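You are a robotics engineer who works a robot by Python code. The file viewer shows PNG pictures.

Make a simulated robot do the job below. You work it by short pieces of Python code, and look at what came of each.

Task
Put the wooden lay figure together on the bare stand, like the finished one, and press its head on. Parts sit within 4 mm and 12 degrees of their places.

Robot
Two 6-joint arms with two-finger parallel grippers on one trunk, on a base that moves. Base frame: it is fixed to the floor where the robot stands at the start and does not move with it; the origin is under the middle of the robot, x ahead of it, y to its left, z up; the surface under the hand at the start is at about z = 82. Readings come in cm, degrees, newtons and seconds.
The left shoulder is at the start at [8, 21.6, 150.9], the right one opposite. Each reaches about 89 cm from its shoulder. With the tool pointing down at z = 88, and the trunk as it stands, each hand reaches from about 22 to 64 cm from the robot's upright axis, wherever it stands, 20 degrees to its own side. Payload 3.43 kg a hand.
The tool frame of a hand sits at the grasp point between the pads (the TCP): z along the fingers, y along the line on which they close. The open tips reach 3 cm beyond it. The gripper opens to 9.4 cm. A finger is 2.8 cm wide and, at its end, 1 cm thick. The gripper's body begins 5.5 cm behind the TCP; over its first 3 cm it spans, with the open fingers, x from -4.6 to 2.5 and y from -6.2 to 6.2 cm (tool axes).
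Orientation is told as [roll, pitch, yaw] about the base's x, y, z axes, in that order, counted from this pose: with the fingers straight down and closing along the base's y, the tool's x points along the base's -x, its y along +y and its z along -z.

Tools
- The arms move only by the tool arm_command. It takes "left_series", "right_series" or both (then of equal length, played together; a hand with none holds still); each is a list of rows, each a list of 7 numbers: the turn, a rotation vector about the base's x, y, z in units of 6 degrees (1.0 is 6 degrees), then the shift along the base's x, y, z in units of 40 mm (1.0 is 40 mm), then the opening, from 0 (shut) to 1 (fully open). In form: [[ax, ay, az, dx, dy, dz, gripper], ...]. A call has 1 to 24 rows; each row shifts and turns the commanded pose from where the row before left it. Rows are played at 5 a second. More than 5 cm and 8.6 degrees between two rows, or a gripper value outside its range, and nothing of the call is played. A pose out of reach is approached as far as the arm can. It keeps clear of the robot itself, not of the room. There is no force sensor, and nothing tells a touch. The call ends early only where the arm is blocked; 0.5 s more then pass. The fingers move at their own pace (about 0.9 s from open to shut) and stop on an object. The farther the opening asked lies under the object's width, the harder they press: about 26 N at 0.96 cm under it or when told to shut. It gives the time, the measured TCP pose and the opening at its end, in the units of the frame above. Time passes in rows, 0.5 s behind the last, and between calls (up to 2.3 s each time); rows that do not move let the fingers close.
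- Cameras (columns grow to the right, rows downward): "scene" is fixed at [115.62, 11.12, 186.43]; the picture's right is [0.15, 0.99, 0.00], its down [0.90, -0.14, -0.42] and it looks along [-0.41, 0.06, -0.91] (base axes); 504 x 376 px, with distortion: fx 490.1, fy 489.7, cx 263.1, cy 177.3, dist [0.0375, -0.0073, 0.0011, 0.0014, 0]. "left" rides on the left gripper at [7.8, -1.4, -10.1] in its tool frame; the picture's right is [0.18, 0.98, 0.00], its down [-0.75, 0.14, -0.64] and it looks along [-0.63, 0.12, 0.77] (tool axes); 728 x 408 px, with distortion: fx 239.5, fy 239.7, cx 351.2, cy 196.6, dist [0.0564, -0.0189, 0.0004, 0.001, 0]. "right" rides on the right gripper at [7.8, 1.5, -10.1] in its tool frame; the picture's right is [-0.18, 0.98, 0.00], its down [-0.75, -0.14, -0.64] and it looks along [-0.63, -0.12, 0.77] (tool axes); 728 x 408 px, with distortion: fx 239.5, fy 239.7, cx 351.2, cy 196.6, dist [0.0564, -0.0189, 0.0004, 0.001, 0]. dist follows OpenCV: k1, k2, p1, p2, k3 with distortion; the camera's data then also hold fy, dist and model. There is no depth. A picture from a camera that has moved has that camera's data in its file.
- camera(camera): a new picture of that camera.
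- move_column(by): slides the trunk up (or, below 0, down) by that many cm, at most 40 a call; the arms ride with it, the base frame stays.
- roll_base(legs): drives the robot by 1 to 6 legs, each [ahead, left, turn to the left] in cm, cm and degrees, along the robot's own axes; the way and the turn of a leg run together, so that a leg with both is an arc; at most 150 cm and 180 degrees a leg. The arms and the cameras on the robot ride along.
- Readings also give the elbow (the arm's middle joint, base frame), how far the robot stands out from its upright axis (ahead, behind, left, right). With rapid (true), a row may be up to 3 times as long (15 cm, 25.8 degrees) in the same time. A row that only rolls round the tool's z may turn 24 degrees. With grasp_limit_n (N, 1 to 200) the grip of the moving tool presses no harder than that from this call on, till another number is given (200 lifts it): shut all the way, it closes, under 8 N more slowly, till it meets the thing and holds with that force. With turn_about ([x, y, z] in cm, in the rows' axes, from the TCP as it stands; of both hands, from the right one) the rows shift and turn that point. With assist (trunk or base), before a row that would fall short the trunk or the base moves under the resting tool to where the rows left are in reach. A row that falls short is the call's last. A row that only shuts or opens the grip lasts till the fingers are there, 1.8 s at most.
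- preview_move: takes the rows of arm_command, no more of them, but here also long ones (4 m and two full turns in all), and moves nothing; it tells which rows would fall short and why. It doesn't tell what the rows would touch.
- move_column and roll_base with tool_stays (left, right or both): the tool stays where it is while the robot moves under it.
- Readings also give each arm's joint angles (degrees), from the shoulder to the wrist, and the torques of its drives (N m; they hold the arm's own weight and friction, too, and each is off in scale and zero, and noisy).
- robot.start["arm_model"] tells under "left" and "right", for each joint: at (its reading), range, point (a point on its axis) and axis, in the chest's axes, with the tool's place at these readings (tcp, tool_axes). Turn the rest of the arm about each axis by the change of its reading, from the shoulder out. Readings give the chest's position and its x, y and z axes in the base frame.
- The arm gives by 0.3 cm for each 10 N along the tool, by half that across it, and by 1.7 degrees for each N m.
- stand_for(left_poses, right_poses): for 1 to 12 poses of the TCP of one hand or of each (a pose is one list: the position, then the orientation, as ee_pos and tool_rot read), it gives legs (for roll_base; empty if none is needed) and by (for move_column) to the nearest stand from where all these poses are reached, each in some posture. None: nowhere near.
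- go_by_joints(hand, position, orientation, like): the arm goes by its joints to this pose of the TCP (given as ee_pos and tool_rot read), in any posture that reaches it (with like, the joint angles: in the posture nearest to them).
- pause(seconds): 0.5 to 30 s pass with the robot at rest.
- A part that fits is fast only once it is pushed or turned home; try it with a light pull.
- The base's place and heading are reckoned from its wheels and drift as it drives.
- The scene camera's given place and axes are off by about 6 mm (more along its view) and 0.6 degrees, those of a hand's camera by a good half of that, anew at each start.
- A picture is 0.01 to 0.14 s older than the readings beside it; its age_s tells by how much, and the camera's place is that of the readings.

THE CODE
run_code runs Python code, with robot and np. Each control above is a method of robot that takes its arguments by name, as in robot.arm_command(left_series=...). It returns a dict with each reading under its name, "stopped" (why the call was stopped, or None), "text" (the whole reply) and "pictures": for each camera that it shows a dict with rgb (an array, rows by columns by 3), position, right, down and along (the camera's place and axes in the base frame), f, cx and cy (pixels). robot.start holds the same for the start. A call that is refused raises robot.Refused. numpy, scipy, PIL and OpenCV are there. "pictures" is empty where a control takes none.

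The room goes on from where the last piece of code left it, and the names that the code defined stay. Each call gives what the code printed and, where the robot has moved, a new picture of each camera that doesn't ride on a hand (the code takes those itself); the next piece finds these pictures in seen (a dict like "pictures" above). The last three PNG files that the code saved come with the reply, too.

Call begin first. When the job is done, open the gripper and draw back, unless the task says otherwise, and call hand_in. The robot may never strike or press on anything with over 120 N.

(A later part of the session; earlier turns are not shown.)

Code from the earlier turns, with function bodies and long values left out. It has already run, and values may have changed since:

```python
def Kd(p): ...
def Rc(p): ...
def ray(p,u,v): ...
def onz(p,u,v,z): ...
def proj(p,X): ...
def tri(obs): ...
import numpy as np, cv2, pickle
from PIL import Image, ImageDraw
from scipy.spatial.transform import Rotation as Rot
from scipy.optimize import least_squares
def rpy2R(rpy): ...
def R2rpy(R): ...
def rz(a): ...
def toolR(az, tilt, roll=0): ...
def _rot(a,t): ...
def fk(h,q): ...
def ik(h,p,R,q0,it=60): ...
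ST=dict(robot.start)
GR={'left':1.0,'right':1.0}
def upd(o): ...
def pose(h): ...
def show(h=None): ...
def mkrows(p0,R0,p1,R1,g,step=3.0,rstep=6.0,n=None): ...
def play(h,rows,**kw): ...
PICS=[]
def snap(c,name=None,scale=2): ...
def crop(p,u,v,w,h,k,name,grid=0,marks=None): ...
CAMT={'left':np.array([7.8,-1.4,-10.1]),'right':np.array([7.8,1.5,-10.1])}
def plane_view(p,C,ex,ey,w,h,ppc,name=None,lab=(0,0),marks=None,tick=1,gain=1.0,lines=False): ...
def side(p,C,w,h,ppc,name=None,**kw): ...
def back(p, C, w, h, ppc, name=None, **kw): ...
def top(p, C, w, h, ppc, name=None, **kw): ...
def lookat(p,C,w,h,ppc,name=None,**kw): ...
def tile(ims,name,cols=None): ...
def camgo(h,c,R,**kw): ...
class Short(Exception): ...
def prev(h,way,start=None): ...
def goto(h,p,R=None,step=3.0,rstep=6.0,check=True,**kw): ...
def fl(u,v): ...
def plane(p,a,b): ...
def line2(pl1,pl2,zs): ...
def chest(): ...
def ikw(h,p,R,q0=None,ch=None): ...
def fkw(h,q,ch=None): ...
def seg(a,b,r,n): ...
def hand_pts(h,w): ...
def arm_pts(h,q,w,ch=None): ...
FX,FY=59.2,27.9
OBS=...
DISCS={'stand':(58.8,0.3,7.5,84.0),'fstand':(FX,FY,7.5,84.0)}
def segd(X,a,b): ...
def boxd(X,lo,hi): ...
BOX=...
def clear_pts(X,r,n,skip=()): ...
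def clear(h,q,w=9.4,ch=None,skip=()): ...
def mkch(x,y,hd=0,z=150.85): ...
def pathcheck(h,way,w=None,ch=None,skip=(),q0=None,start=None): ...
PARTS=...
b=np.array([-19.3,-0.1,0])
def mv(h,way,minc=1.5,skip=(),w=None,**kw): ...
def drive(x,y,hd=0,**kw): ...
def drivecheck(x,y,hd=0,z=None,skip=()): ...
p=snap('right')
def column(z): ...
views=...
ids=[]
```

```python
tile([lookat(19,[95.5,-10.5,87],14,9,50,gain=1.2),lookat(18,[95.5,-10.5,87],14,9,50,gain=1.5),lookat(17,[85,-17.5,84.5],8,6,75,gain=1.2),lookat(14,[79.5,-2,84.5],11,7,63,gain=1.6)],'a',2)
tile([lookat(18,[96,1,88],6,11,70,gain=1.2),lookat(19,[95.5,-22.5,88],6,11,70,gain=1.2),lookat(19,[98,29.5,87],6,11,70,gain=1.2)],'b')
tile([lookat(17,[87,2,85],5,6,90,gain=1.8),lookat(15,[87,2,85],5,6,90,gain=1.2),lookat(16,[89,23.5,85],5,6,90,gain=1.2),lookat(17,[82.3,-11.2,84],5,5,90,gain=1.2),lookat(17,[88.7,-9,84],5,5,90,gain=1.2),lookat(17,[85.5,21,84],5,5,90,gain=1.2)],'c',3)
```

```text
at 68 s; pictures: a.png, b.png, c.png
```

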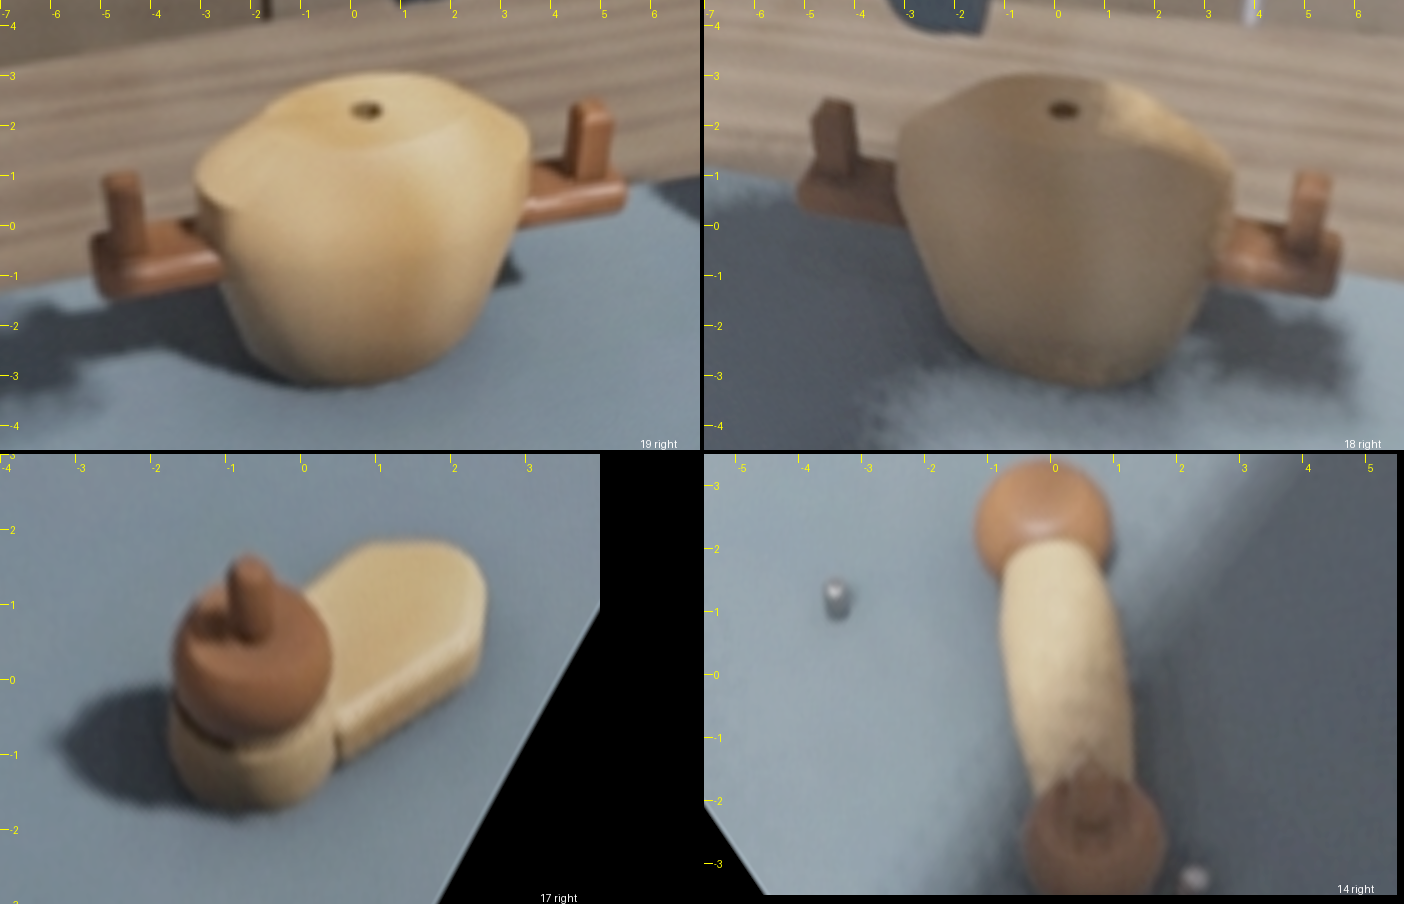

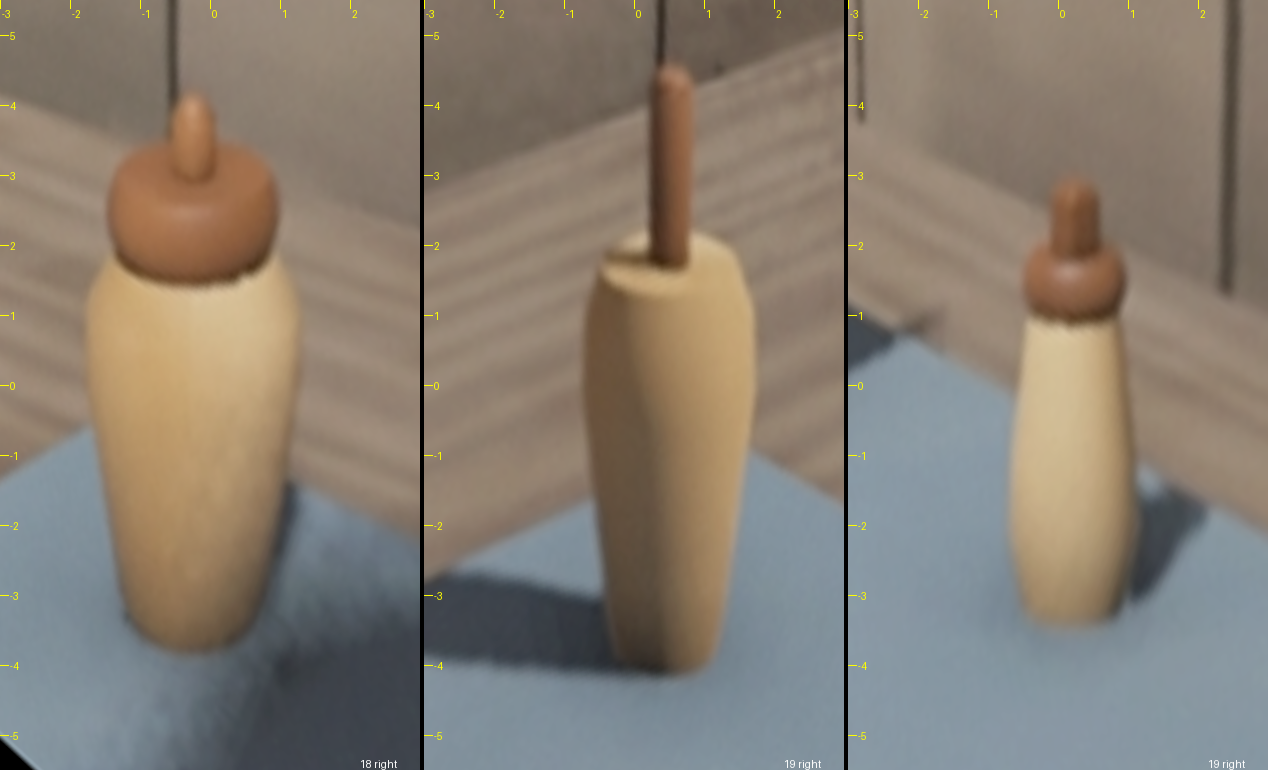

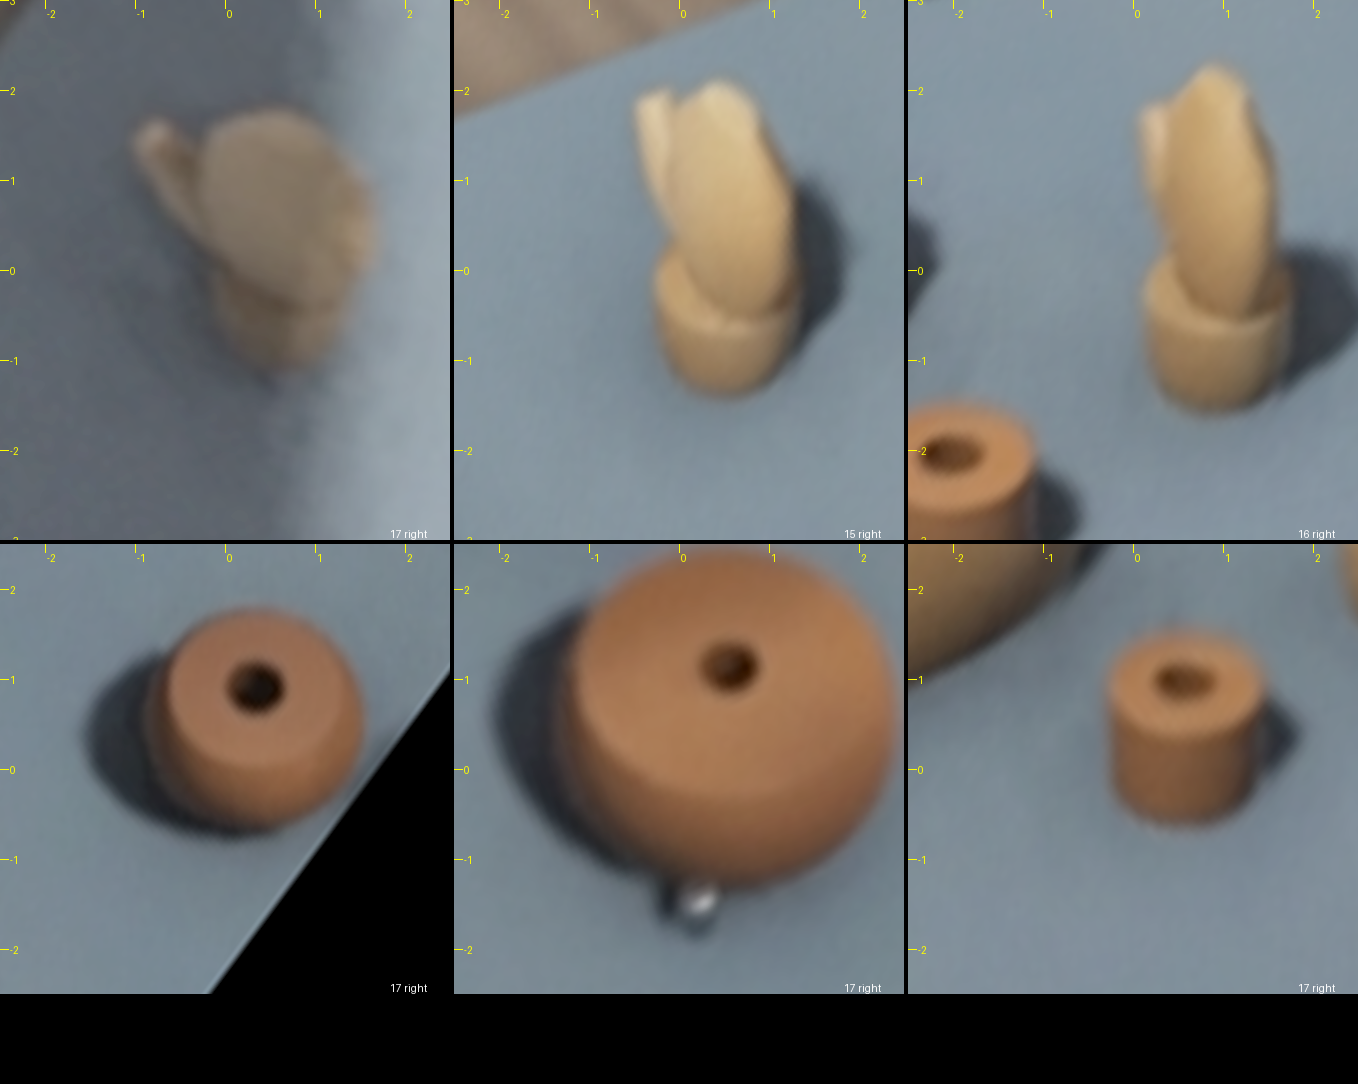

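```python
def rel(h,d,rv=(0,0,0),n=1,extra=0,**kw):
    rows=[list(map(float,np.r_[np.array(rv)/6/n,np.array(d)/4/n,GR[h]]))]*n+[[0,0,0,0,0,0,GR[h]]]*extra
    return play(h,rows,**kw)
mv('right',[([86,-8,98],toolR(10,10))])
def gray(p): return cv2.cvtColor(p['rgb'],cv2.COLOR_RGB2GRAY).astype(np.float32)
def track(p0,p1,uv,win=21):
    a=np.array(uv,np.float32).reshape(-1,1,2)
    b,st,er=cv2.calcOpticalFlowPyrLK(gray(p0).astype(np.uint8),gray(p1).astype(np.uint8),a,None,winSize=(win,win),maxLevel=3,criteria=(3,50,0.001))
    return b[:,0]
import io,contextlib
def qsnap(c):
    with contextlib.redirect_stdout(io.StringIO()): return snap(c)
p0=qsnap('right');F=np.array([[88.5,-9.3,85.2],[82.2,-11.3,84.6],[85.3,-16.5,85.5]])
uv=proj(p0,F);F=np.array([onz(p0,*uv[i],F[i,2]) for i in range(3)])
cmd=np.zeros(3);t0=pose('right')[0]
for d in [(0,.1,0)]*5+[(0,-.1,0)]*6+[(.1,0,0)]*4+[(-.1,0,0)]*5+[(0,0,-.1)]*3+[(0,0,.1)]*3:
    rel('right',d);cmd+=d;p=qsnap('right')
    print(cmd,pose('right')[0]-t0,np.array(ST['right_tool_rot']),'img',(track(p0,p,uv)-uv).mean(0),'pred',(proj(p,F)-uv).mean(0))
```

```text
[0.  0.1 0. ] [-0.18  0.14 -0.01] [ 0.2 -9.9 10.1] img [-1.19  1.29] pred [-0.72 -0.07]
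[0.  0.2 0. ] [0.05 0.24 0.01] [  0.2 -10.   10.1] img [-1.73 -0.56] pred [-3.16 -1.35]
[0.  0.3 0. ] [-0.04  0.3   0.06] [  0.2 -10.   10.1] img [-2.97 -0.26] pred [-3.82  0.34]
[0.  0.4 0. ] [-0.04  0.3   0.05] [ 0.2 -9.9 10.1] img [-3.07 -0.16] pred [-3.77  0.42]
[0.  0.5 0. ] [-0.23  0.5   0.05] [ 0.2 -9.9 10.1] img [-5.62  0.31] pred [-6.2  -0.39]
[0.  0.4 0. ] [0.05 0.43 0.07] [ 0.2 -9.9 10.1] img [-4.52 -0.12] pred [-5.46 -0.63]
[0.  0.3 0. ] [-0.12  0.29  0.2 ] [ 0.2 -9.9 10.1] img [-3.59 -0.15] pred [-4.71 -0.42]
[0.  0.2 0. ] [-0.1   0.3  -0.02] [ 0.2 -9.9 10.1] img [-1.89  1.69] pred [-3.7  -0.81]
[0.  0.1 0. ] [-0.09 -0.05 -0.02] [ 0.2 -9.9 10.1] img [-0.36  1.81] pred [-1.48 -0.3 ]
[0. 0. 0.] [-0.24  0.1   0.16] [ 0.2 -9.9 10.1] img [-0.33  1.28] pred [-0.53  0.96]
[ 0.  -0.1  0. ] [-0.17 -0.08  0.09] [ 0.2 -9.9 10.1] img [1.75 1.16] pred [1.44 0.09]
[ 0.1 -0.1  0. ] [ 0.02 -0.2  -0.12] [ 0.2 -9.9 10.1] img [ 1.54 -0.22] pred [-0.57 -1.78]
[ 0.2 -0.1  0. ] [ 0.18  0.01 -0.16] [ 0.2 -9.9 10.1] img [ 0.88 -2.05] pred [ 1.77 -3.82]
[ 0.3 -0.1  0. ] [ 0.18  0.01 -0.16] [ 0.2 -9.9 10.1] img [ 0.92 -2.11] pred [ 1.76 -3.92]
[ 0.4 -0.1  0. ] [ 0.33 -0.21 -0.12] [ 0.2 -9.9 10.1] img [ 1.99 -4.14] pred [ 1.07 -4.61]
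[ 0.3 -0.1  0. ] [ 0.13 -0.04  0.03] [  0.2 -10.   10.1] img [ 0.91 -3.32] pred [ 1.49 -3.85]
[ 0.2 -0.1  0. ] [0.08 0.01 0.01] [ 0.2 -9.9 10.1] img [ 1.22 -1.76] pred [ 0.01 -2.09]
[ 0.1 -0.1  0. ] [-0.05 -0.24  0.02] [ 0.2 -9.9 10.1] img [ 2.28 -0.79] pred [ 1.94 -2.51]
[ 0.  -0.1  0. ] [-0.03 -0.02  0.03] [ 0.2 -9.9 10.1] img [ 1.19 -0.21] pred [ 0.23 -1.38]
[-0.1 -0.1  0. ] [-0.27 -0.2   0.08] [ 0.2 -9.9 10.1] img [1.21 2.23] pred [1.1  1.69]
[-0.1 -0.1 -0.1] [-0.22 -0.11 -0.15] [ 0.2 -9.9 10.1] img [1.92 2.79] pred [1.34 1.58]
[-0.1 -0.1 -0.2] [-0.07 -0.07 -0.2 ] [  0.2 -10.   10.1] img [1.67 3.08] pred [-0.76  1.45]
[-0.1 -0.1 -0.3] [-0.07 -0.07 -0.25] [ 0.2 -9.9 10.1] img [1.61 3.5 ] pred [-0.76  1.88]
[-0.1 -0.1 -0.2] [-0.04 -0.06 -0.18] [ 0.2 -9.9 10.1] img [1.39 2.76] pred [-0.89  1.1 ]
[-0.1 -0.1 -0.1] [-0.18 -0.02 -0.22] [ 0.2 -9.9 10.1] img [1.42 2.18] pred [0.2  0.69]
[-0.1 -0.1 -0. ] [-0.27 -0.15  0.06] [ 0.2 -9.9 10.1] img [1.69 2.23] pred [1.07 0.34]
at 83 s; pictures: scene
```

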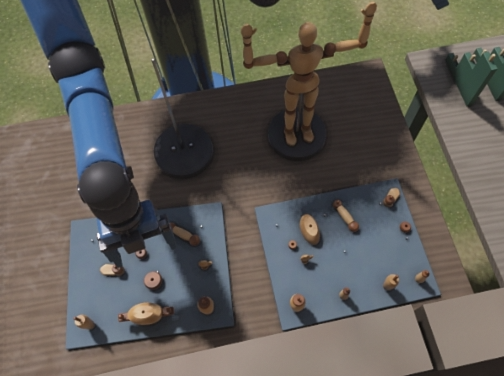

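```python
C0=np.array([82,-13,84.])
def viewpose(h,C,az,tilt,dist,row=25):
    # tool pose whose camera sees C at the given distance, 'row' degrees from the tool axis toward -x
    R=toolR(az,tilt);d=R@np.array([-np.sin(np.radians(row)),0,np.cos(np.radians(row))])
    cam=np.array(C,float)-d*dist;return cam-R@CAMT[h],R
cal=[]
for az,tilt,dist,row in [(0,0,28,25),(-30,10,27,25),(-60,10,27,25),(-90,0,27,22),(-40,25,30,25),(0,25,30,22),(30,25,30,25),(30,0,26,20),(60,10,27,25),(60,30,30,25),(90,30,30,22),(90,5,27,22),(120,5,27,22),(140,10,28,20),(100,15,33,30),(45,10,33,30)]:
    p_,R_=viewpose('right',C0,az,tilt,dist,row)
    try:
        c=mv('right',[(p_,R_)],minc=3);p=qsnap('right');cal.append(p['id']);print(p['id'],az,tilt,p_,c)
    except Short as e: print('skip',az,tilt,p_,str(e)[:150])
tile([Image.fromarray(PICS[i]['rgb'][::-1,::-1][140:]).resize((485,178),Image.LANCZOS) for i in cal],'a',3)
```

```text
skip 0 0 [ 77.97 -14.5   99.28] model: [(8.05, 'head', 'finger'), (8.18, 'chest', 'finger'), (8.68, 'rod', 'elbow')] e=2.05 jump=3.2 q=[  -6.84   27.9     0.     91.2     0.01 -115. 
47 -30 10 [ 76.01 -11.27  97.53] (6.6, 'head', 'finger')
48 -60 10 [77.68 -8.51 97.53] (6.0, 'rod', 'elbow')
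49 -90 0 [ 80.5  -10.69  98.93] (6.18, 'rod', 'elbow')
skip -40 25 [72.12 -6.66 97.43] model: [(-0.13, 'rod', 'fore'), (7.97, 'head', 'finger'), (8.29, 'uarmA', 'finger')] e=0.23 jump=3.5 q=[ -27.68   14.      0.    105.39  -24.35 -107.9
50 0 25 [ 71.4 -14.5  98.6] (6.99, 'rod', 'cam')
51 30 25 [ 72.67 -20.12  97.43] (8.63, 'head', 'finger')
52 30 0 [ 81.8  -14.85  98.33] (6.98, 'head', 'finger')
53 60 10 [ 80.27 -18.99  97.53] (6.85, 'head', 'finger')
54 60 30 [ 76.91 -24.81  96.36] (7.18, 'head', 'finger')
55 90 30 [ 83.5  -24.84  97.62] (6.42, 'shinA', 'finger')
56 90 5 [ 83.5  -16.61  98.68] (6.06, 'shinA', 'finger')
57 120 5 [ 85.1  -15.37  98.68] (6.81, 'chest', 'finger')
58 140 10 [ 86.46 -14.79  99.66] (7.19, 'chest', 'finger')
59 100 15 [ 85.77 -25.73  99.6 ] (5.33, 'shinA', 'finger')
skip 45 10 [ 74.73 -22.39 100.69] model: [(6.53, 'shinA', 'finger'), (11.1, 'head', 'finger'), (11.9, 'footA', 'finger')] e=2.15 jump=4.8 q=[   5.79   19.92    0.    106.09    8.79 -11
at 108 s; pictures: scene, a.png
```

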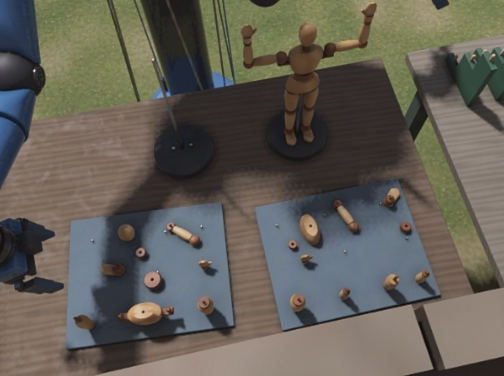

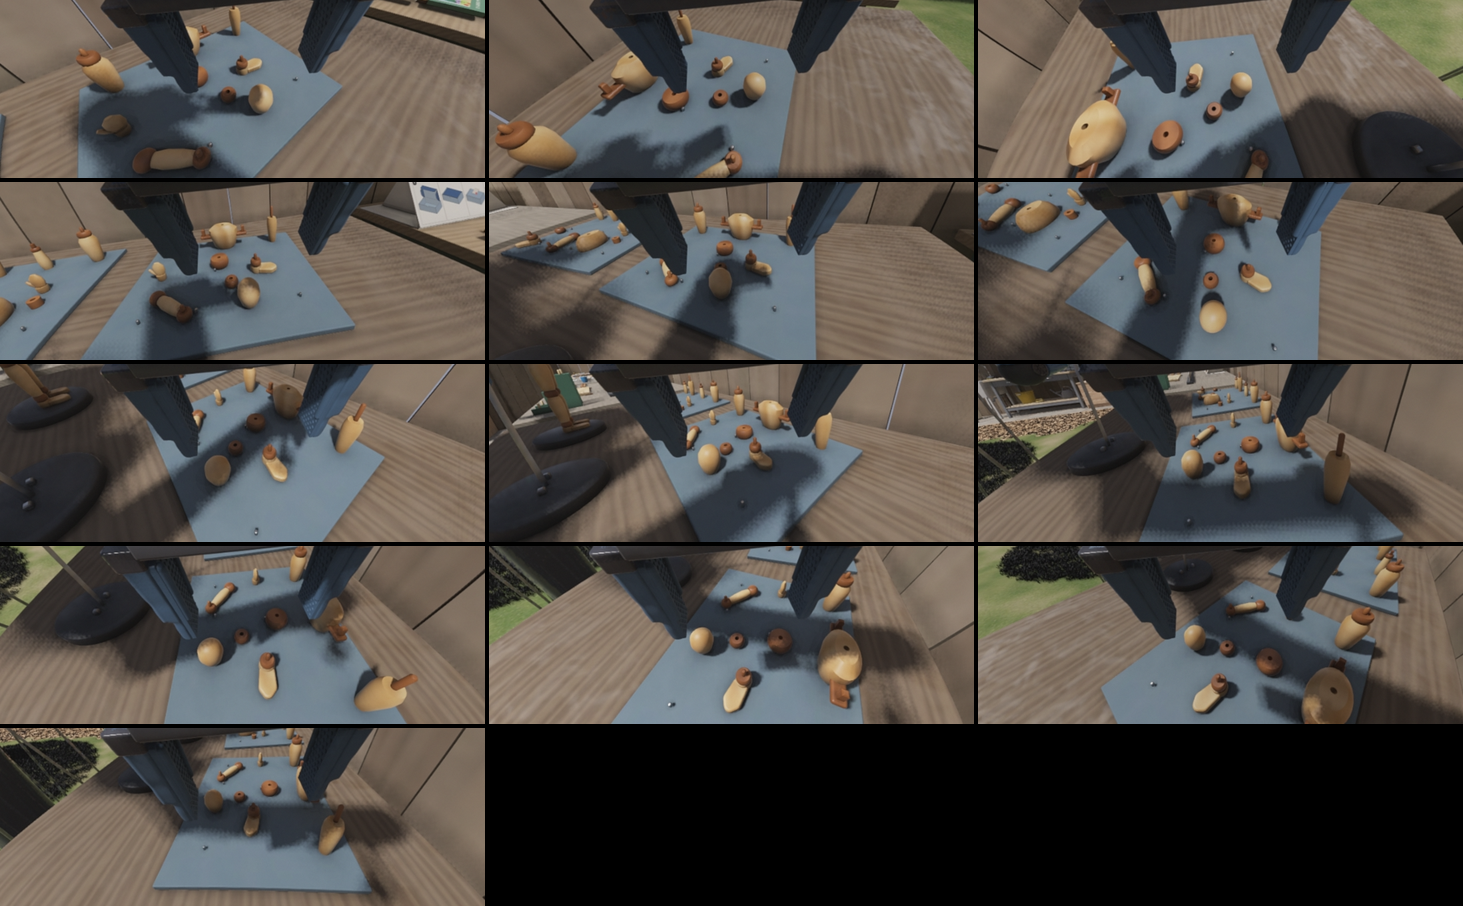

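```python
from scipy import ndimage as ndi
def sample(p,X,order=1):
    sh=X.shape[:-1];uv=projf(p,X.reshape(-1,3))
    im=p['rgb'].astype(np.float32)
    return np.stack([ndi.map_coordinates(im[...,c],[uv[:,1],uv[:,0]],order=order,cval=-1) for c in range(3)],-1).reshape(*sh,3)
def projf(p,X):
    c=(np.atleast_2d(X)-np.array(p['position']))@Rc(p);d=p['dist']
    z=np.maximum(c[:,2],1e-3);x=c[:,0]/z;y=c[:,1]/z;r2=np.minimum(x*x+y*y,3.6);f=1+d[0]*r2+d[1]*r2*r2
    return np.stack([(x*f+2*d[2]*x*y+d[3]*(r2+2*x*x))*p['f']+p['cx'],(y*f+d[2]*(r2+2*y*y)+2*d[3]*x*y)*p['fy']+p['cy']],1)
def findhole(p,C,rad=0.33,srch=0.7):
    s=0.03;n=int((srch+0.7)/s);a=np.arange(-n,n+1)*s
    X=np.array(C)+a[:,None,None]*np.array([1.,0,0])+a[None,:,None]*np.array([0,1.,0])
    im=sample(p,X)
    if im.min()<0: return None
    g=np.log(im[...,0]+10)
    m=int(0.62/s);b=np.arange(-m,m+1)*s;rr=np.hypot(b[:,None],b[None,:])
    ki=(rr<rad).astype(float);ko=((rr>rad+0.06)&(rr<0.6)).astype(float);k=ko/ko.sum()-ki/ki.sum()
    sc=cv2.filter2D(g.astype(np.float32),-1,k.astype(np.float32))
    sc[np.hypot(a[:,None],a[None,:])>srch]=-9
    i,j=np.unravel_index(sc.argmax(),sc.shape)
    col=im[i-m:i+m+1,j-m:j+m+1][ko>0].mean(0)
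    return projf(p,X[i,j])[0],float(sc[i,j]),col,X[i,j]
H0={'knee':[82.1,-11.4,84.7],'waist':[88.6,-9.2,85.2],'chest':[95.4,-10.6,89.1]}
ids=[14,15,16,17,18,19]+cal
obs=[];ims=[]
for i in ids:
    for k,C in H0.items():
        f=findhole(PICS[i],C)
        if f is None: continue
        ok=f[1]>0.3 and f[2][0]>1.3*f[2][2]
        if ok: obs.append((i,k,f[0]));ims.append(top(i,f[3],2,2,55,marks=[f[3]],gain=1.3))
tile(ims,'a',11);print(len(obs))
def campose(p,he=np.zeros(6),dv=np.zeros(6)):
    q=dict(p);R=p['tR'];Rv=Rot.from_rotvec(np.radians(dv[3:])).as_matrix()
    Rh=R@Rot.from_rotvec(np.radians(he[3:])).as_matrix()@R.T
    pos0=np.array(p.get('position0',p['position']));Rc0=p.get('Rc0',Rc(p))
    q['position']=p['tp']+dv[:3]+Rv@(pos0-p['tp']+R@he[:3]);M=Rv@Rh@Rc0
    q['right'],q['down'],q['along']=M.T;q['position0']=pos0;q['Rc0']=Rc0
    return q
def ba(obs,H0,sp=0.09,sr=0.12,px=0.35):
    ks=list(H0);vs=sorted({o[0] for o in obs})
    def res(x):
        he=x[:6];Pp=x[6:6+3*len(ks)].reshape(-1,3);dv=x[6+3*len(ks):].reshape(-1,6)
        cs={v:campose(PICS[v],he,dv[j]) for j,v in enumerate(vs)}
        r=[(projf(cs[i],Pp[ks.index(k)])[0]-uv)/px for i,k,uv in obs]
        return np.r_[np.ravel(r),he[:3]/0.35,he[3:]/0.4,(dv/[sp,sp,sp,sr,sr,sr]).ravel()]
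    x0=np.r_[np.zeros(6),np.ravel([H0[k] for k in ks]),np.zeros(6*len(vs))]
    s=least_squares(res,x0,loss='soft_l1',f_scale=2)
    sd=np.sqrt(np.diag(np.linalg.inv(s.jac.T@s.jac)))
    x=s.x;dv=x[6+3*len(ks):].reshape(-1,6)
    print('he',x[:6],'sd',sd[:6]);print('px rms',np.sqrt(np.mean(s.fun[:2*len(obs)]**2))*px,'dv rms',np.sqrt((dv**2).mean(0)))
    for j,k in enumerate(ks): print(k,x[6+3*j:9+3*j],sd[6+3*j:9+3*j])
    return x[:6],dict(zip(ks,x[6:6+3*len(ks)].reshape(-1,3))),dict(zip(vs,dv))
heR,HP,dvs=ba(obs,H0)
for v in dvs: print(v,dvs[v])
```

```text
26
Traceback (most recent call last):
  File "code18", line 55, in <module>
    heR,HP,dvs=ba(obs,H0)
               ~~^^^^^^^^
  File "code18", line 50, in ba
    sd=np.sqrt(np.diag(np.linalg.inv(s.jac.T@s.jac)))
                       ~~~~~~~~~~~~~^^^^^^^^^^^^^^^
numpy.linalg.LinAlgError: Singular matrix
at 108 s; pictures: a.png
```

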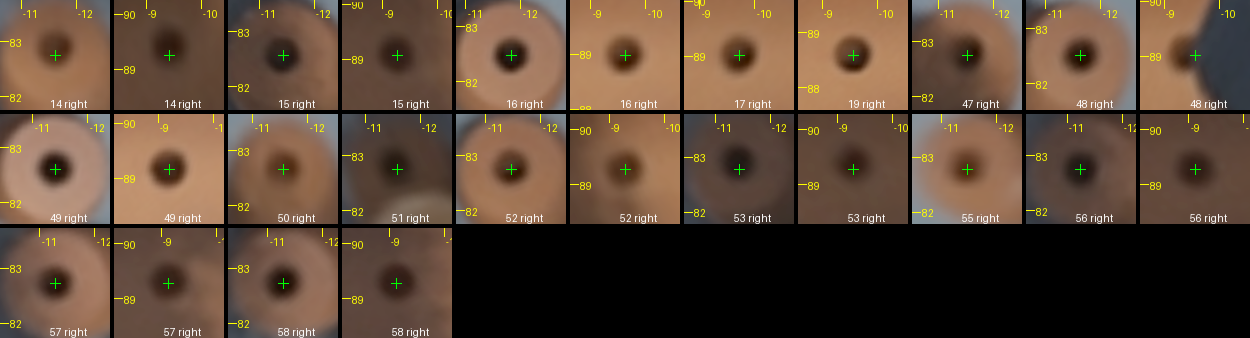

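```python
def lk2uv(p,C,a,b):
    if isinstance(p,int): p=PICS[p]
    d=np.array(C,float)-p['position'];d/=np.linalg.norm(d);ex=np.cross(d,[0,0,1.]);ex/=np.linalg.norm(ex);ey=np.cross(ex,d)
    return (p,*projf(p,np.array(C)+a*ex+b*ey)[0])
X,e=tri([lk2uv(19,[95.5,-10.5,87],.33,2.3),lk2uv(18,[95.5,-10.5,87],.15,2.3)]);print(X,e)
H0['chest']=X
for k in('knee','waist'):
    H0[k],e=tri([(PICS[i],*uv) for i,kk,uv in obs if kk==k and not(i==48 and k=='waist')]);print(k,H0[k])
obs=[];ims=[]
for i in ids:
    for k,C in H0.items():
        f=findhole(PICS[i],C,srch=0.8)
        if f is None or (i,k)==(48,'waist'): continue
        ok=f[1]>0.25 and f[2][0]>1.3*f[2][2]
        if ok: obs.append((i,k,f[0]));ims.append(top(i,f[3],2,2,55,marks=[f[3]],gain=1.3))
tile(ims,'a',12);print(len(obs))
heR,HP,dvs=ba(obs,H0)
for v in dvs: print(v,dvs[v])
```

```text
[ 95.17 -10.71  90.  ] [array([0.1, 0.5]), array([-0.1, -0.5])]
knee [ 82.67 -11.51  84.8 ]
waist [89.09 -9.4  85.34]
39
he [-0.21  0.13  0.79  0.1  -0.05 -0.32] sd [0.1  0.1  0.17 0.19 0.21 0.19]
px rms 0.13128462384871933 dv rms [0.05 0.04 0.04 0.02 0.02 0.02]
knee [ 82.64 -11.44  84.62] [0.03 0.03 0.16]
waist [89.01 -9.27 85.03] [0.04 0.04 0.17]
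chest [ 95.98 -10.58  89.3 ] [0.07 0.05 0.17]
14 [-0.06  0.09 -0.04  0.03  0.04  0.03]
15 [ 0.01  0.02 -0.05  0.    0.01 -0.  ]
16 [ 0.02  0.1  -0.05  0.05 -0.   -0.01]
17 [-0.02  0.01  0.    0.    0.01  0.01]
18 [-0.   -0.03 -0.01 -0.01  0.   -0.01]
19 [ 0.03 -0.02  0.04 -0.   -0.02 -0.01]
47 [-0.05 -0.07 -0.01 -0.03  0.02 -0.01]
48 [ 0.08 -0.   -0.05  0.03 -0.02 -0.06]
49 [-0.08 -0.02  0.1  -0.04  0.02  0.06]
50 [ 0.02  0.01  0.02  0.   -0.01  0.01]
51 [ 0.03  0.03  0.05  0.02 -0.03  0.  ]
52 [ 0.01 -0.03 -0.01 -0.02 -0.01  0.01]
53 [-0.06 -0.02  0.06  0.01 -0.02  0.01]
54 [ 0.03 -0.04 -0.03 -0.02 -0.01 -0.02]
55 [-0.01  0.03  0.04  0.03 -0.    0.01]
56 [ 0.07 -0.06 -0.02 -0.03 -0.03 -0.01]
57 [ 0.04  0.01 -0.02  0.   -0.02 -0.  ]
58 [ 0.01  0.    0.01  0.   -0.   -0.  ]
59 [-0.08 -0.01 -0.02 -0.02  0.04  0.03]
at 108 s; pictures: a.png
```

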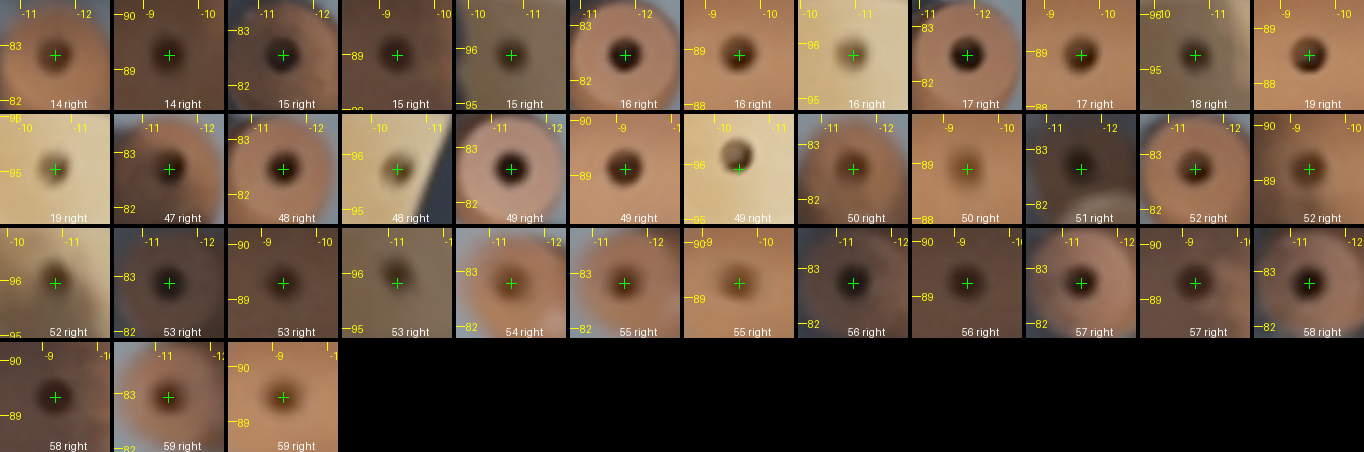

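```python
def grip(h,g,n=1,**kw):
    GR[h]=float(g);o=play(h,[[0,0,0,0,0,0,float(g)]]*n,**kw);return ST[h+'_gripper_width']
mv('right',[([78,-28,100],toolR(30,15))])
FP=[]
for g in(1,0.6,0.3,0.0):
    w=grip('right',g);p=qsnap('right');p['w']=ST['right_gripper_width'];FP.append(p);print(p['id'],p['w'])
grip('right',1)
def toolview(p,x,y,z,w,h,ppc,**kw):
    R=p['tR'];return plane_view(p,p['tp']+R@np.array([x,y,z]),-R[:,1],-R[:,2],w,h,ppc,lab=(y,z,-1,-1),**kw)
tile([toolview(campose(p,heR),1.4,0,0,14,9,50,gain=1.6,lines=True) for p in FP],'a',2)
```

```text
60 9.42
61 5.59
62 2.79
63 0.0
at 116 s; pictures: scene, a.png
```

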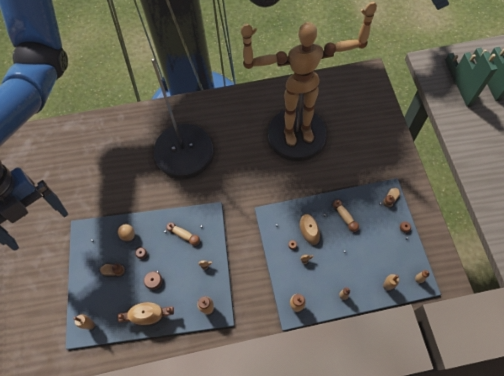

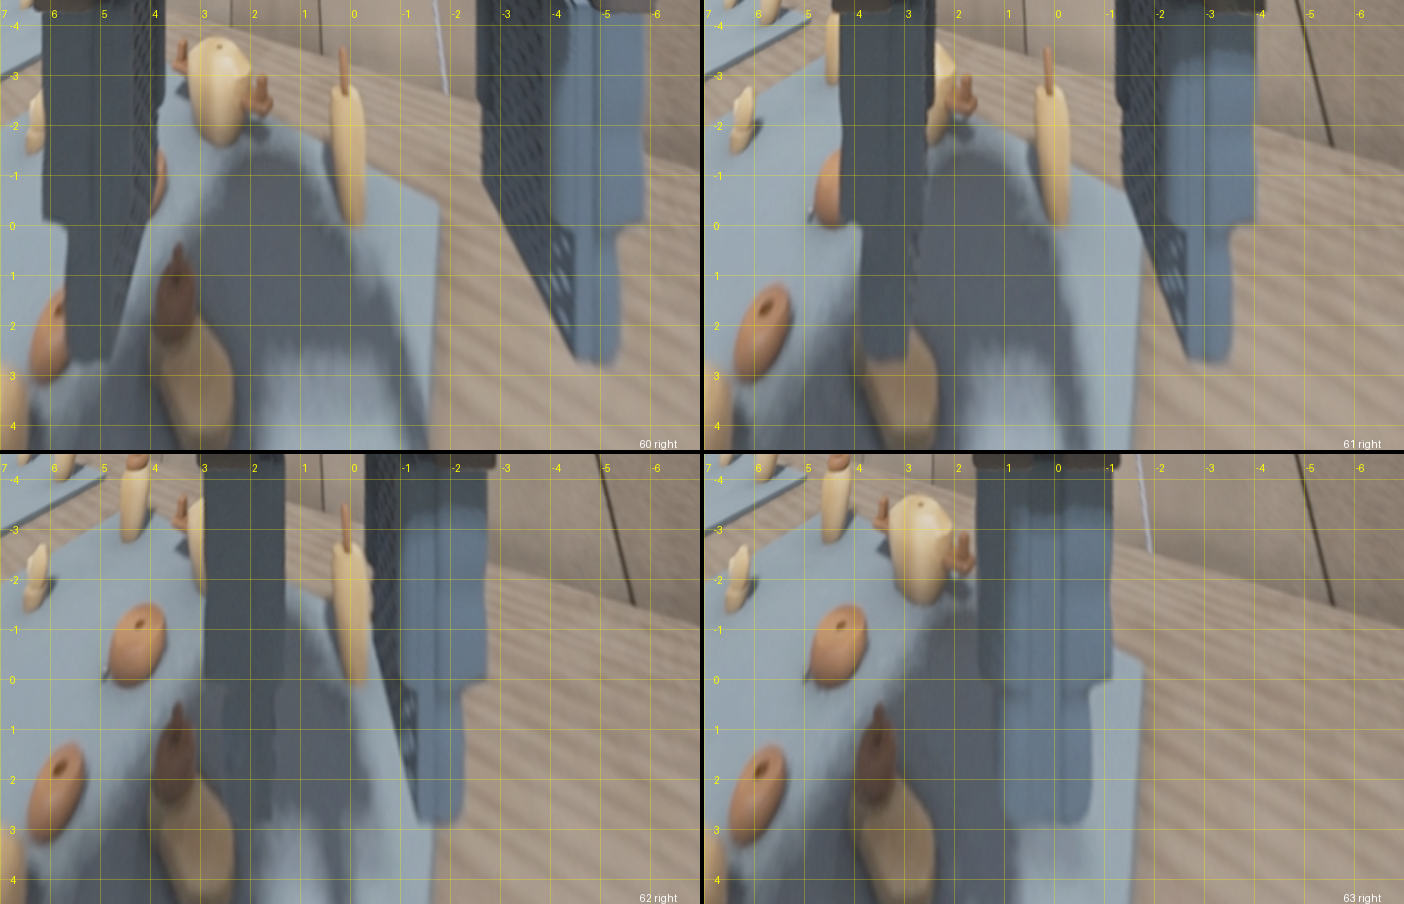

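```python
RCT={}
for h in('left','right'):
    ps=[p for p in PICS if p['cam']==h]
    T=np.array([p['tR'].T@(np.array(p['position'])-p['tp']) for p in ps]);Rs=Rot.from_matrix([p['tR'].T@Rc(p) for p in ps])
    m=Rs.mean();print(h,np.median(T,0),T.std(0),np.degrees((Rs*m.inv()).as_rotvec()).std(0),m.as_matrix())
    print(np.round(T[-8:],2))
    CAMT[h]=np.median(T,0);RCT[h]=m.as_matrix()
print(robot.camera(camera='right').keys())
```

```text
left [  7.7   -1.45 -10.09] [0.1  0.08 0.1 ] [0.05 0.07 0.05] [[ 0.18 -0.75 -0.63]
 [ 0.98  0.14  0.12]
 [-0.   -0.64  0.77]]
[[  7.57  -1.45  -9.93]
 [  7.73  -1.38 -10.09]
 [  7.58  -1.29 -10.09]
 [  7.83  -1.48 -10.22]
 [  7.7   -1.51  -9.99]]
right [  7.76   1.49 -10.07] [0.07 0.09 0.09] [0.06 0.06 0.09] [[-0.19 -0.75 -0.63]
 [ 0.98 -0.14 -0.12]
 [-0.   -0.64  0.77]]
[[  7.59   1.61 -10.  ]
 [  7.76   1.46 -10.19]
 [  7.73   1.44  -9.97]
 [  7.74   1.32 -10.18]
 [  7.67   1.54  -9.94]
 [  7.69   1.53  -9.93]
 [  7.77   1.52  -9.94]
 [  7.74   1.58  -9.91]]
dict_keys(['stopped', 'text', 'taken', 'pictures'])
at 116 s; pictures: none, as the robot has not moved
```

```python
CAMT['left']=np.array([7.76,-1.45,-10.08]);CAMT['right']=np.array([7.76,1.48,-10.08])
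HE={'left':np.zeros(6),'right':heR.copy()}
def prep(p):
    if p['cam']=='scene' or 'raw' in p: return
    h=p['cam'];p['raw']=(np.array(p['position']),Rc(p),p['tp'].copy(),p['tR'].copy())
    R=Rot.from_matrix([p['tR'],Rc(p)@RCT[h].T]).mean().as_matrix()
    p['tp']=0.55*p['tp']+0.45*(np.array(p['position'])-R@CAMT[h]);p['tR']=R
def campose(p,he=None,dv=np.zeros(6)):
    h=p['cam'];he=HE[h] if he is None else he
    q=dict(p);R=Rot.from_rotvec(np.radians(dv[3:])).as_matrix()@p['tR'];q['tR']=R;q['tp']=p['tp']+dv[:3]
    q['position']=q['tp']+R@(CAMT[h]+he[:3]);M=R@Rot.from_rotvec(np.radians(he[3:])).as_matrix()@RCT[h]
    q['right'],q['down'],q['along']=M.T;return q
def recal():
    for p in PICS:
        if p['cam']!='scene': prep(p);p.update(campose(p))
recal()
def snap(c,name=None,scale=2):
    o=robot.camera(camera=c);p=dict(o['pictures'][c]);p['cam']=c
    p['base']=list(ST['robot x, y, heading']);p['chest']=list(ST['chest position']);p['id']=len(PICS);PICS.append(p)
    if c!='scene':
        p['tp'],p['tR']=pose(c);p['q']=list(ST[c+'_joint angles']);p['w']=ST[c+'_gripper_width'];prep(p);p.update(campose(p))
    if name:
        im=Image.fromarray(p['rgb'] if c=='scene' else p['rgb'][::-1,::-1]);im.resize((im.width*scale,im.height*scale),Image.LANCZOS).save(name+'.png')
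    return p
qsnap=snap
def edge1(p,A,d,half=0.35,along=None,al=0.3):
    t=np.arange(-half,half+1e-6,0.01);ss=np.linspace(-al,al,9)
    X=np.array(A)+t[:,None,None]*d+ss[None,:,None]*along
    v=sample(p,X,3).mean(1);g=np.linalg.norm(np.gradient(ndi.gaussian_filter1d(v,2,axis=0),axis=0),axis=1)
    return t[g.argmax()]
def fingerobs(FP):
    out=[]
    for p in FP:
        R=p['tR'];w=p['w']
        for sy in(-1,1):
            for z,th in((-0.8,1.35),(1.8,0.9)):
                A=p['tp']+R@np.array([1.4,sy*(w/2+th),z]);t=edge1(p,A,R[:,1],along=R[:,2]);out.append((p['id'],sy,z,projf(p,A+t*R[:,1])[0]));print(w,sy,z,round(sy*(w/2+th)+t-sy*w/2,2),end=' | ')
        print()
    return out
fo=fingerobs([FP[0],FP[1],FP[3]])
def holeobs(ids,H,srch=0.5,bad=()):
    obs=[];ims=[]
    for i in ids:
        for k,C in H.items():
            f=findhole(PICS[i],C,srch=srch)
            if f is None or (i,k) in bad: continue
            if f[1]>0.25 and f[2][0]>1.3*f[2][2]: obs.append((i,k,f[0]));ims.append(top(i,f[3],2,2,55,marks=[f[3]],gain=1.3))
    tile(ims,'a',12);return obs
obs=holeobs(ids,HP,bad=[(48,'waist'),(52,'chest')])
def ba(obs,H0,fo=(),sp=0.05,sr=0.06,px=0.3):
    ks=list(H0);vs=sorted({o[0] for o in obs})
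    def res(x):
        he=x[:6];th=x[6:8];Pp=x[8:8+3*len(ks)].reshape(-1,3);dv=x[8+3*len(ks):].reshape(-1,6)
        cs={v:campose(PICS[v],he,dv[j]) for j,v in enumerate(vs)}
        r=[(projf(cs[i],Pp[ks.index(k)])[0]-uv)/px for i,k,uv in obs]
        rf=[]
        for i,sy,z,uv in fo:
            c=campose(PICS[i],he);w_=c['tR'].T@ray(c,*uv);o=c['tR'].T@(c['position']-c['tp']);Q=o+w_*(1.38-o[0])/w_[0]
            rf.append((Q[1]-sy*(c['w']/2+th[int(z>0)]))/0.04)
        return np.r_[np.ravel(r),rf,he[:3]/0.4,he[3:]/0.4,(th-[1.35,.9])/.3,(dv/[sp,sp,sp,sr,sr,sr]).ravel()]
    x0=np.r_[np.zeros(6),1.35,.9,np.ravel([H0[k] for k in ks]),np.zeros(6*len(vs))]
    s=least_squares(res,x0,loss='soft_l1',f_scale=2)
    sd=np.sqrt(np.diag(np.linalg.inv(s.jac.T@s.jac)))
    x=s.x;dv=x[8+3*len(ks):].reshape(-1,6)
    print('he',x[:6],'sd',sd[:6],'th',x[6:8]);print('px rms',np.sqrt(np.mean(s.fun[:2*len(obs)]**2))*px,'dv rms',np.sqrt((dv**2).mean(0)),'fing',s.fun[2*len(obs):2*len(obs)+len(fo)]*.04)
    for j,k in enumerate(ks): print(k,x[8+3*j:11+3*j],sd[8+3*j:11+3*j])
    return x[:6],dict(zip(ks,x[8:8+3*len(ks)].reshape(-1,3))),dict(zip(vs,dv))
_=ba(obs,HP)
heR,HP,dvs=ba(obs,HP,fo)
```

```text
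9.42 -1 -0.8 -1.39 | 9.42 -1 1.8 -0.91 | 9.42 1 -0.8 1.44 | 9.42 1 1.8 0.98 | 
5.59 -1 -0.8 -1.41 | 5.59 -1 1.8 -0.94 | 5.59 1 -0.8 1.47 | 5.59 1 1.8 1.05 | 
0.0 -1 -0.8 -1.31 | 0.0 -1 1.8 -0.9 | 0.0 1 -0.8 1.41 | 0.0 1 1.8 0.96 | 
he [-0.21  0.13  0.78  0.07  0.02 -0.32] sd [0.06 0.07 0.1  0.15 0.14 0.12] th [1.35 0.9 ]
px rms 0.0933932404895987 dv rms [0.02 0.03 0.02 0.01 0.01 0.01] fing []
knee [ 82.65 -11.44  84.57] [0.02 0.02 0.1 ]
waist [89.02 -9.27 84.99] [0.02 0.02 0.1 ]
chest [ 96.16 -10.58  89.18] [0.04 0.03 0.1 ]
he [-0.27  0.07  0.74 -0.04  0.09 -0.35] sd [0.04 0.03 0.1  0.07 0.12 0.11] th [1.39 0.95]
px rms 0.10048588439864181 dv rms [0.02 0.03 0.02 0.01 0.01 0.01] fing [-0.01  0.02 -0.01 -0.01 -0.04 -0.02  0.03  0.06  0.05  0.02 -0.02 -0.02]
knee [ 82.65 -11.44  84.62] [0.02 0.02 0.09]
waist [89.02 -9.28 85.04] [0.02 0.02 0.1 ]
chest [ 96.14 -10.58  89.24] [0.03 0.03 0.09]
at 116 s; pictures: a.png
```

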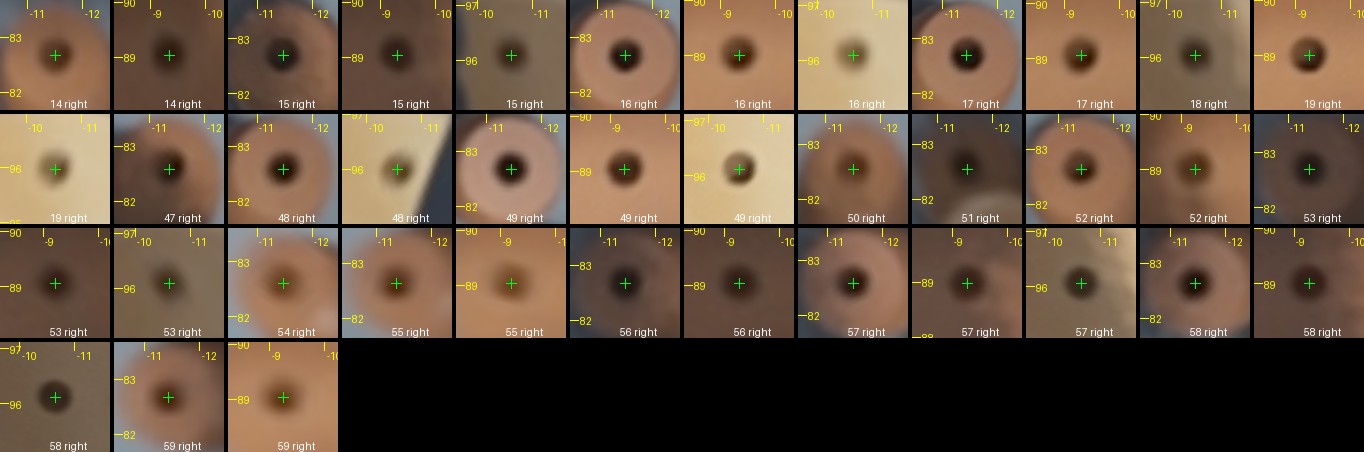

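```python
HE['right']=heR.copy();recal()
P7,P8=PICS[7],PICS[8]
print('legs R',onz(P7,*fl(1000,790),0),onz(P7,*fl(1030,790),0),onz(P7,*fl(1130,776),0),onz(P7,*fl(1162,772),0))
print('legs L (pic9)',onz(PICS[9],*fl(738,522),0),onz(PICS[9],*fl(722,487),0),'pic10',onz(PICS[10],*fl(1112,697),0),onz(PICS[10],*fl(1133,636),0))
for z in (22,): print('base outline',[np.round(onz(PICS[10],*fl(*uv),z)-[-19.3,-0.1,0],0) for uv in [(590,600),(610,670),(660,692),(720,672),(800,615),(850,555),(845,505),(800,468)]])
print('wheel',[np.round(onz(PICS[10],*fl(*uv),z)-[-19.3,-0.1,0],0) for uv,z in [((632,728),6),((712,705),6),((862,537),6),((853,578),6)]])
print('edge',[onz(PICS[9],*fl(*uv),82) for uv in[(725,297),(900,510),(1190,810)]],[onz(PICS[5],*fl(*uv),82) for uv in[(1372,652),(900,700),(300,785)]])
S=snap('scene')
top(S,[72,10,83],100,70,14,'a',tick=5,gain=1.2)
```

```text
legs R [ 51.08 -49.12   0.  ] [ 50.85 -52.82   0.  ] [ 51.79 -66.07   0.  ] [ 52.02 -70.28   0.  ]
legs L (pic9) [46.85 48.35  0.  ] [46.62 62.53 -0.  ] pic10 [48.51 47.12  0.  ] [46.43 63.56  0.  ]
base outline [array([ -5., -25.,  22.]), array([  9., -28.,  22.]), array([ 18., -23.,  22.]), array([ 22., -14.,  22.]), array([24.,  3., 22.]), array([21., 20., 22.]), array([12., 29., 22.]), array([-3., 30., 22.])]
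wheel [array([ 13., -29.,   6.]), array([ 20., -16.,   6.]), array([13., 36.,  6.]), array([20., 25.,  6.])]
edge [array([39.67, 18.68, 82.  ]), array([ 40.58, -17.16,  82.  ]), array([ 42.56, -34.68,  82.  ])] [array([ 44.49, -55.65,  82.  ]), array([ 43.86, -29.77,  82.  ]), array([42.37,  2.93, 82.  ])]
at 116 s; pictures: a.png
```

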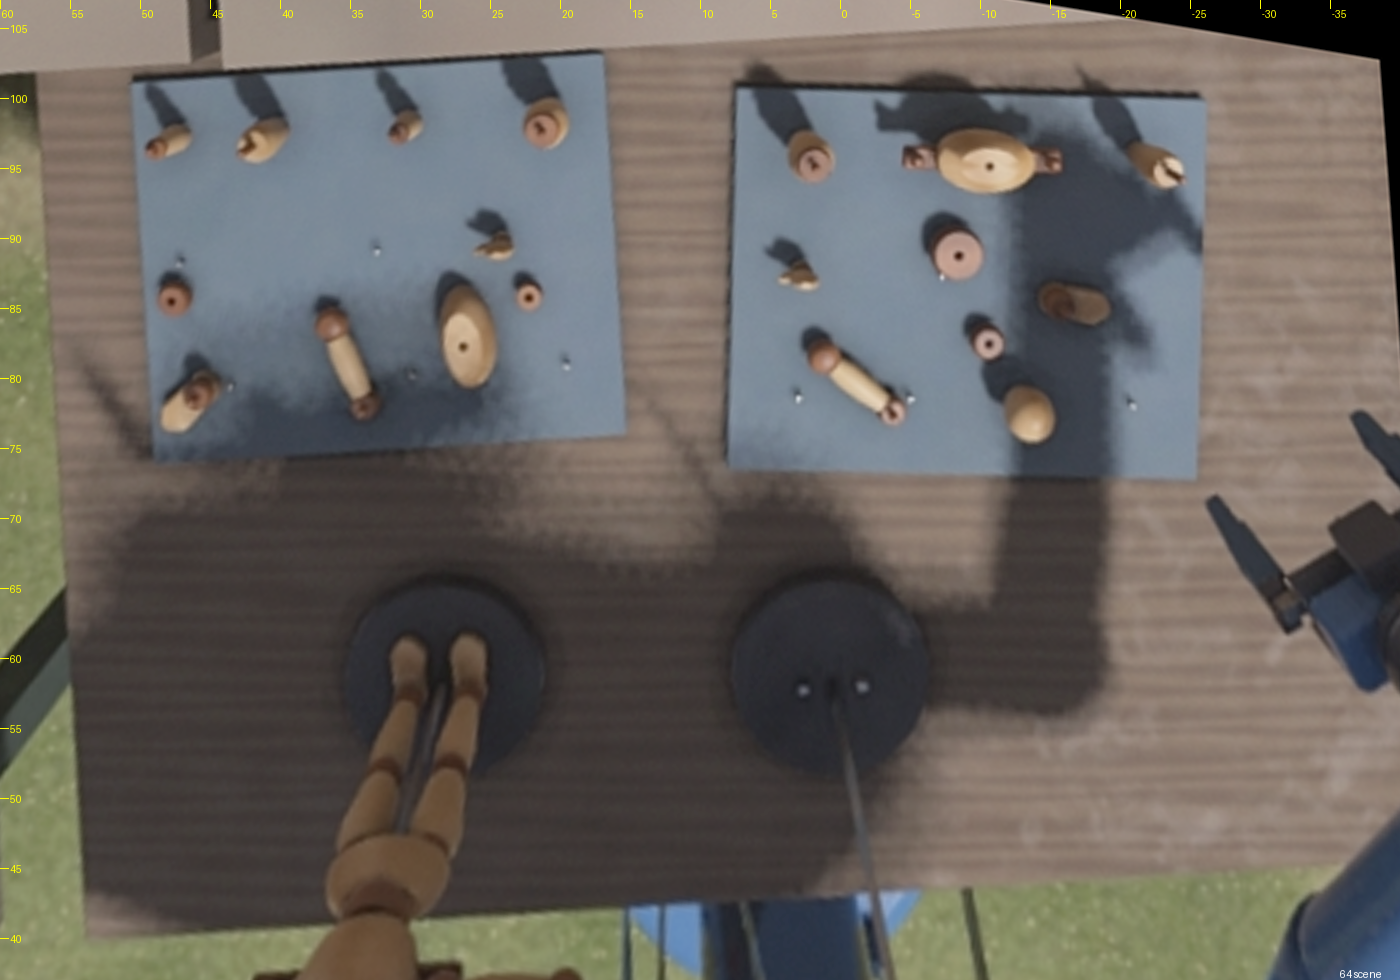

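```python
tile([side(55,[95.5,-22.6,87.5],5,11,80,gain=1.4,tick=0.5,lines=True),side(18,[96.0,1.2,87.5],5,11,80,gain=1.3,tick=0.5,lines=True),side(19,[95.5,-22.6,87.5],5,11,80,gain=1.3,tick=0.5,lines=True)],'a')
tile([top(57,[85.3,-18,83.9],7,7,65,gain=1.3,lines=True),top(17,[85.3,-18,83.9],7,7,65,gain=1.3,lines=True),top(49,[85.3,-18,83.9],7,7,65,gain=1.3,lines=True),
      side(50,[85.5,-16.7,85],8,6,58,gain=1.3,lines=True),side(55,[85.5,-16.7,85],7,6,65,gain=1.5,lines=True),side(54,[78.2,-14,85.5],7,7,65,gain=1.3,lines=True)],'b',3)
tile([top(49,[96.1,-10.6,87.6],14,7,50,gain=1.2,lines=True),top(57,[96.1,-10.6,87.6],14,7,50,gain=1.5,lines=True),top(19,[96.1,-10.6,87.6],14,7,50,gain=1.2,lines=True),back(19,[96.1,-10.6,86.5],14,8,50,gain=1.2,lines=True)],'c',2)
```

```text
at 116 s; pictures: a.png, b.png, c.png
```

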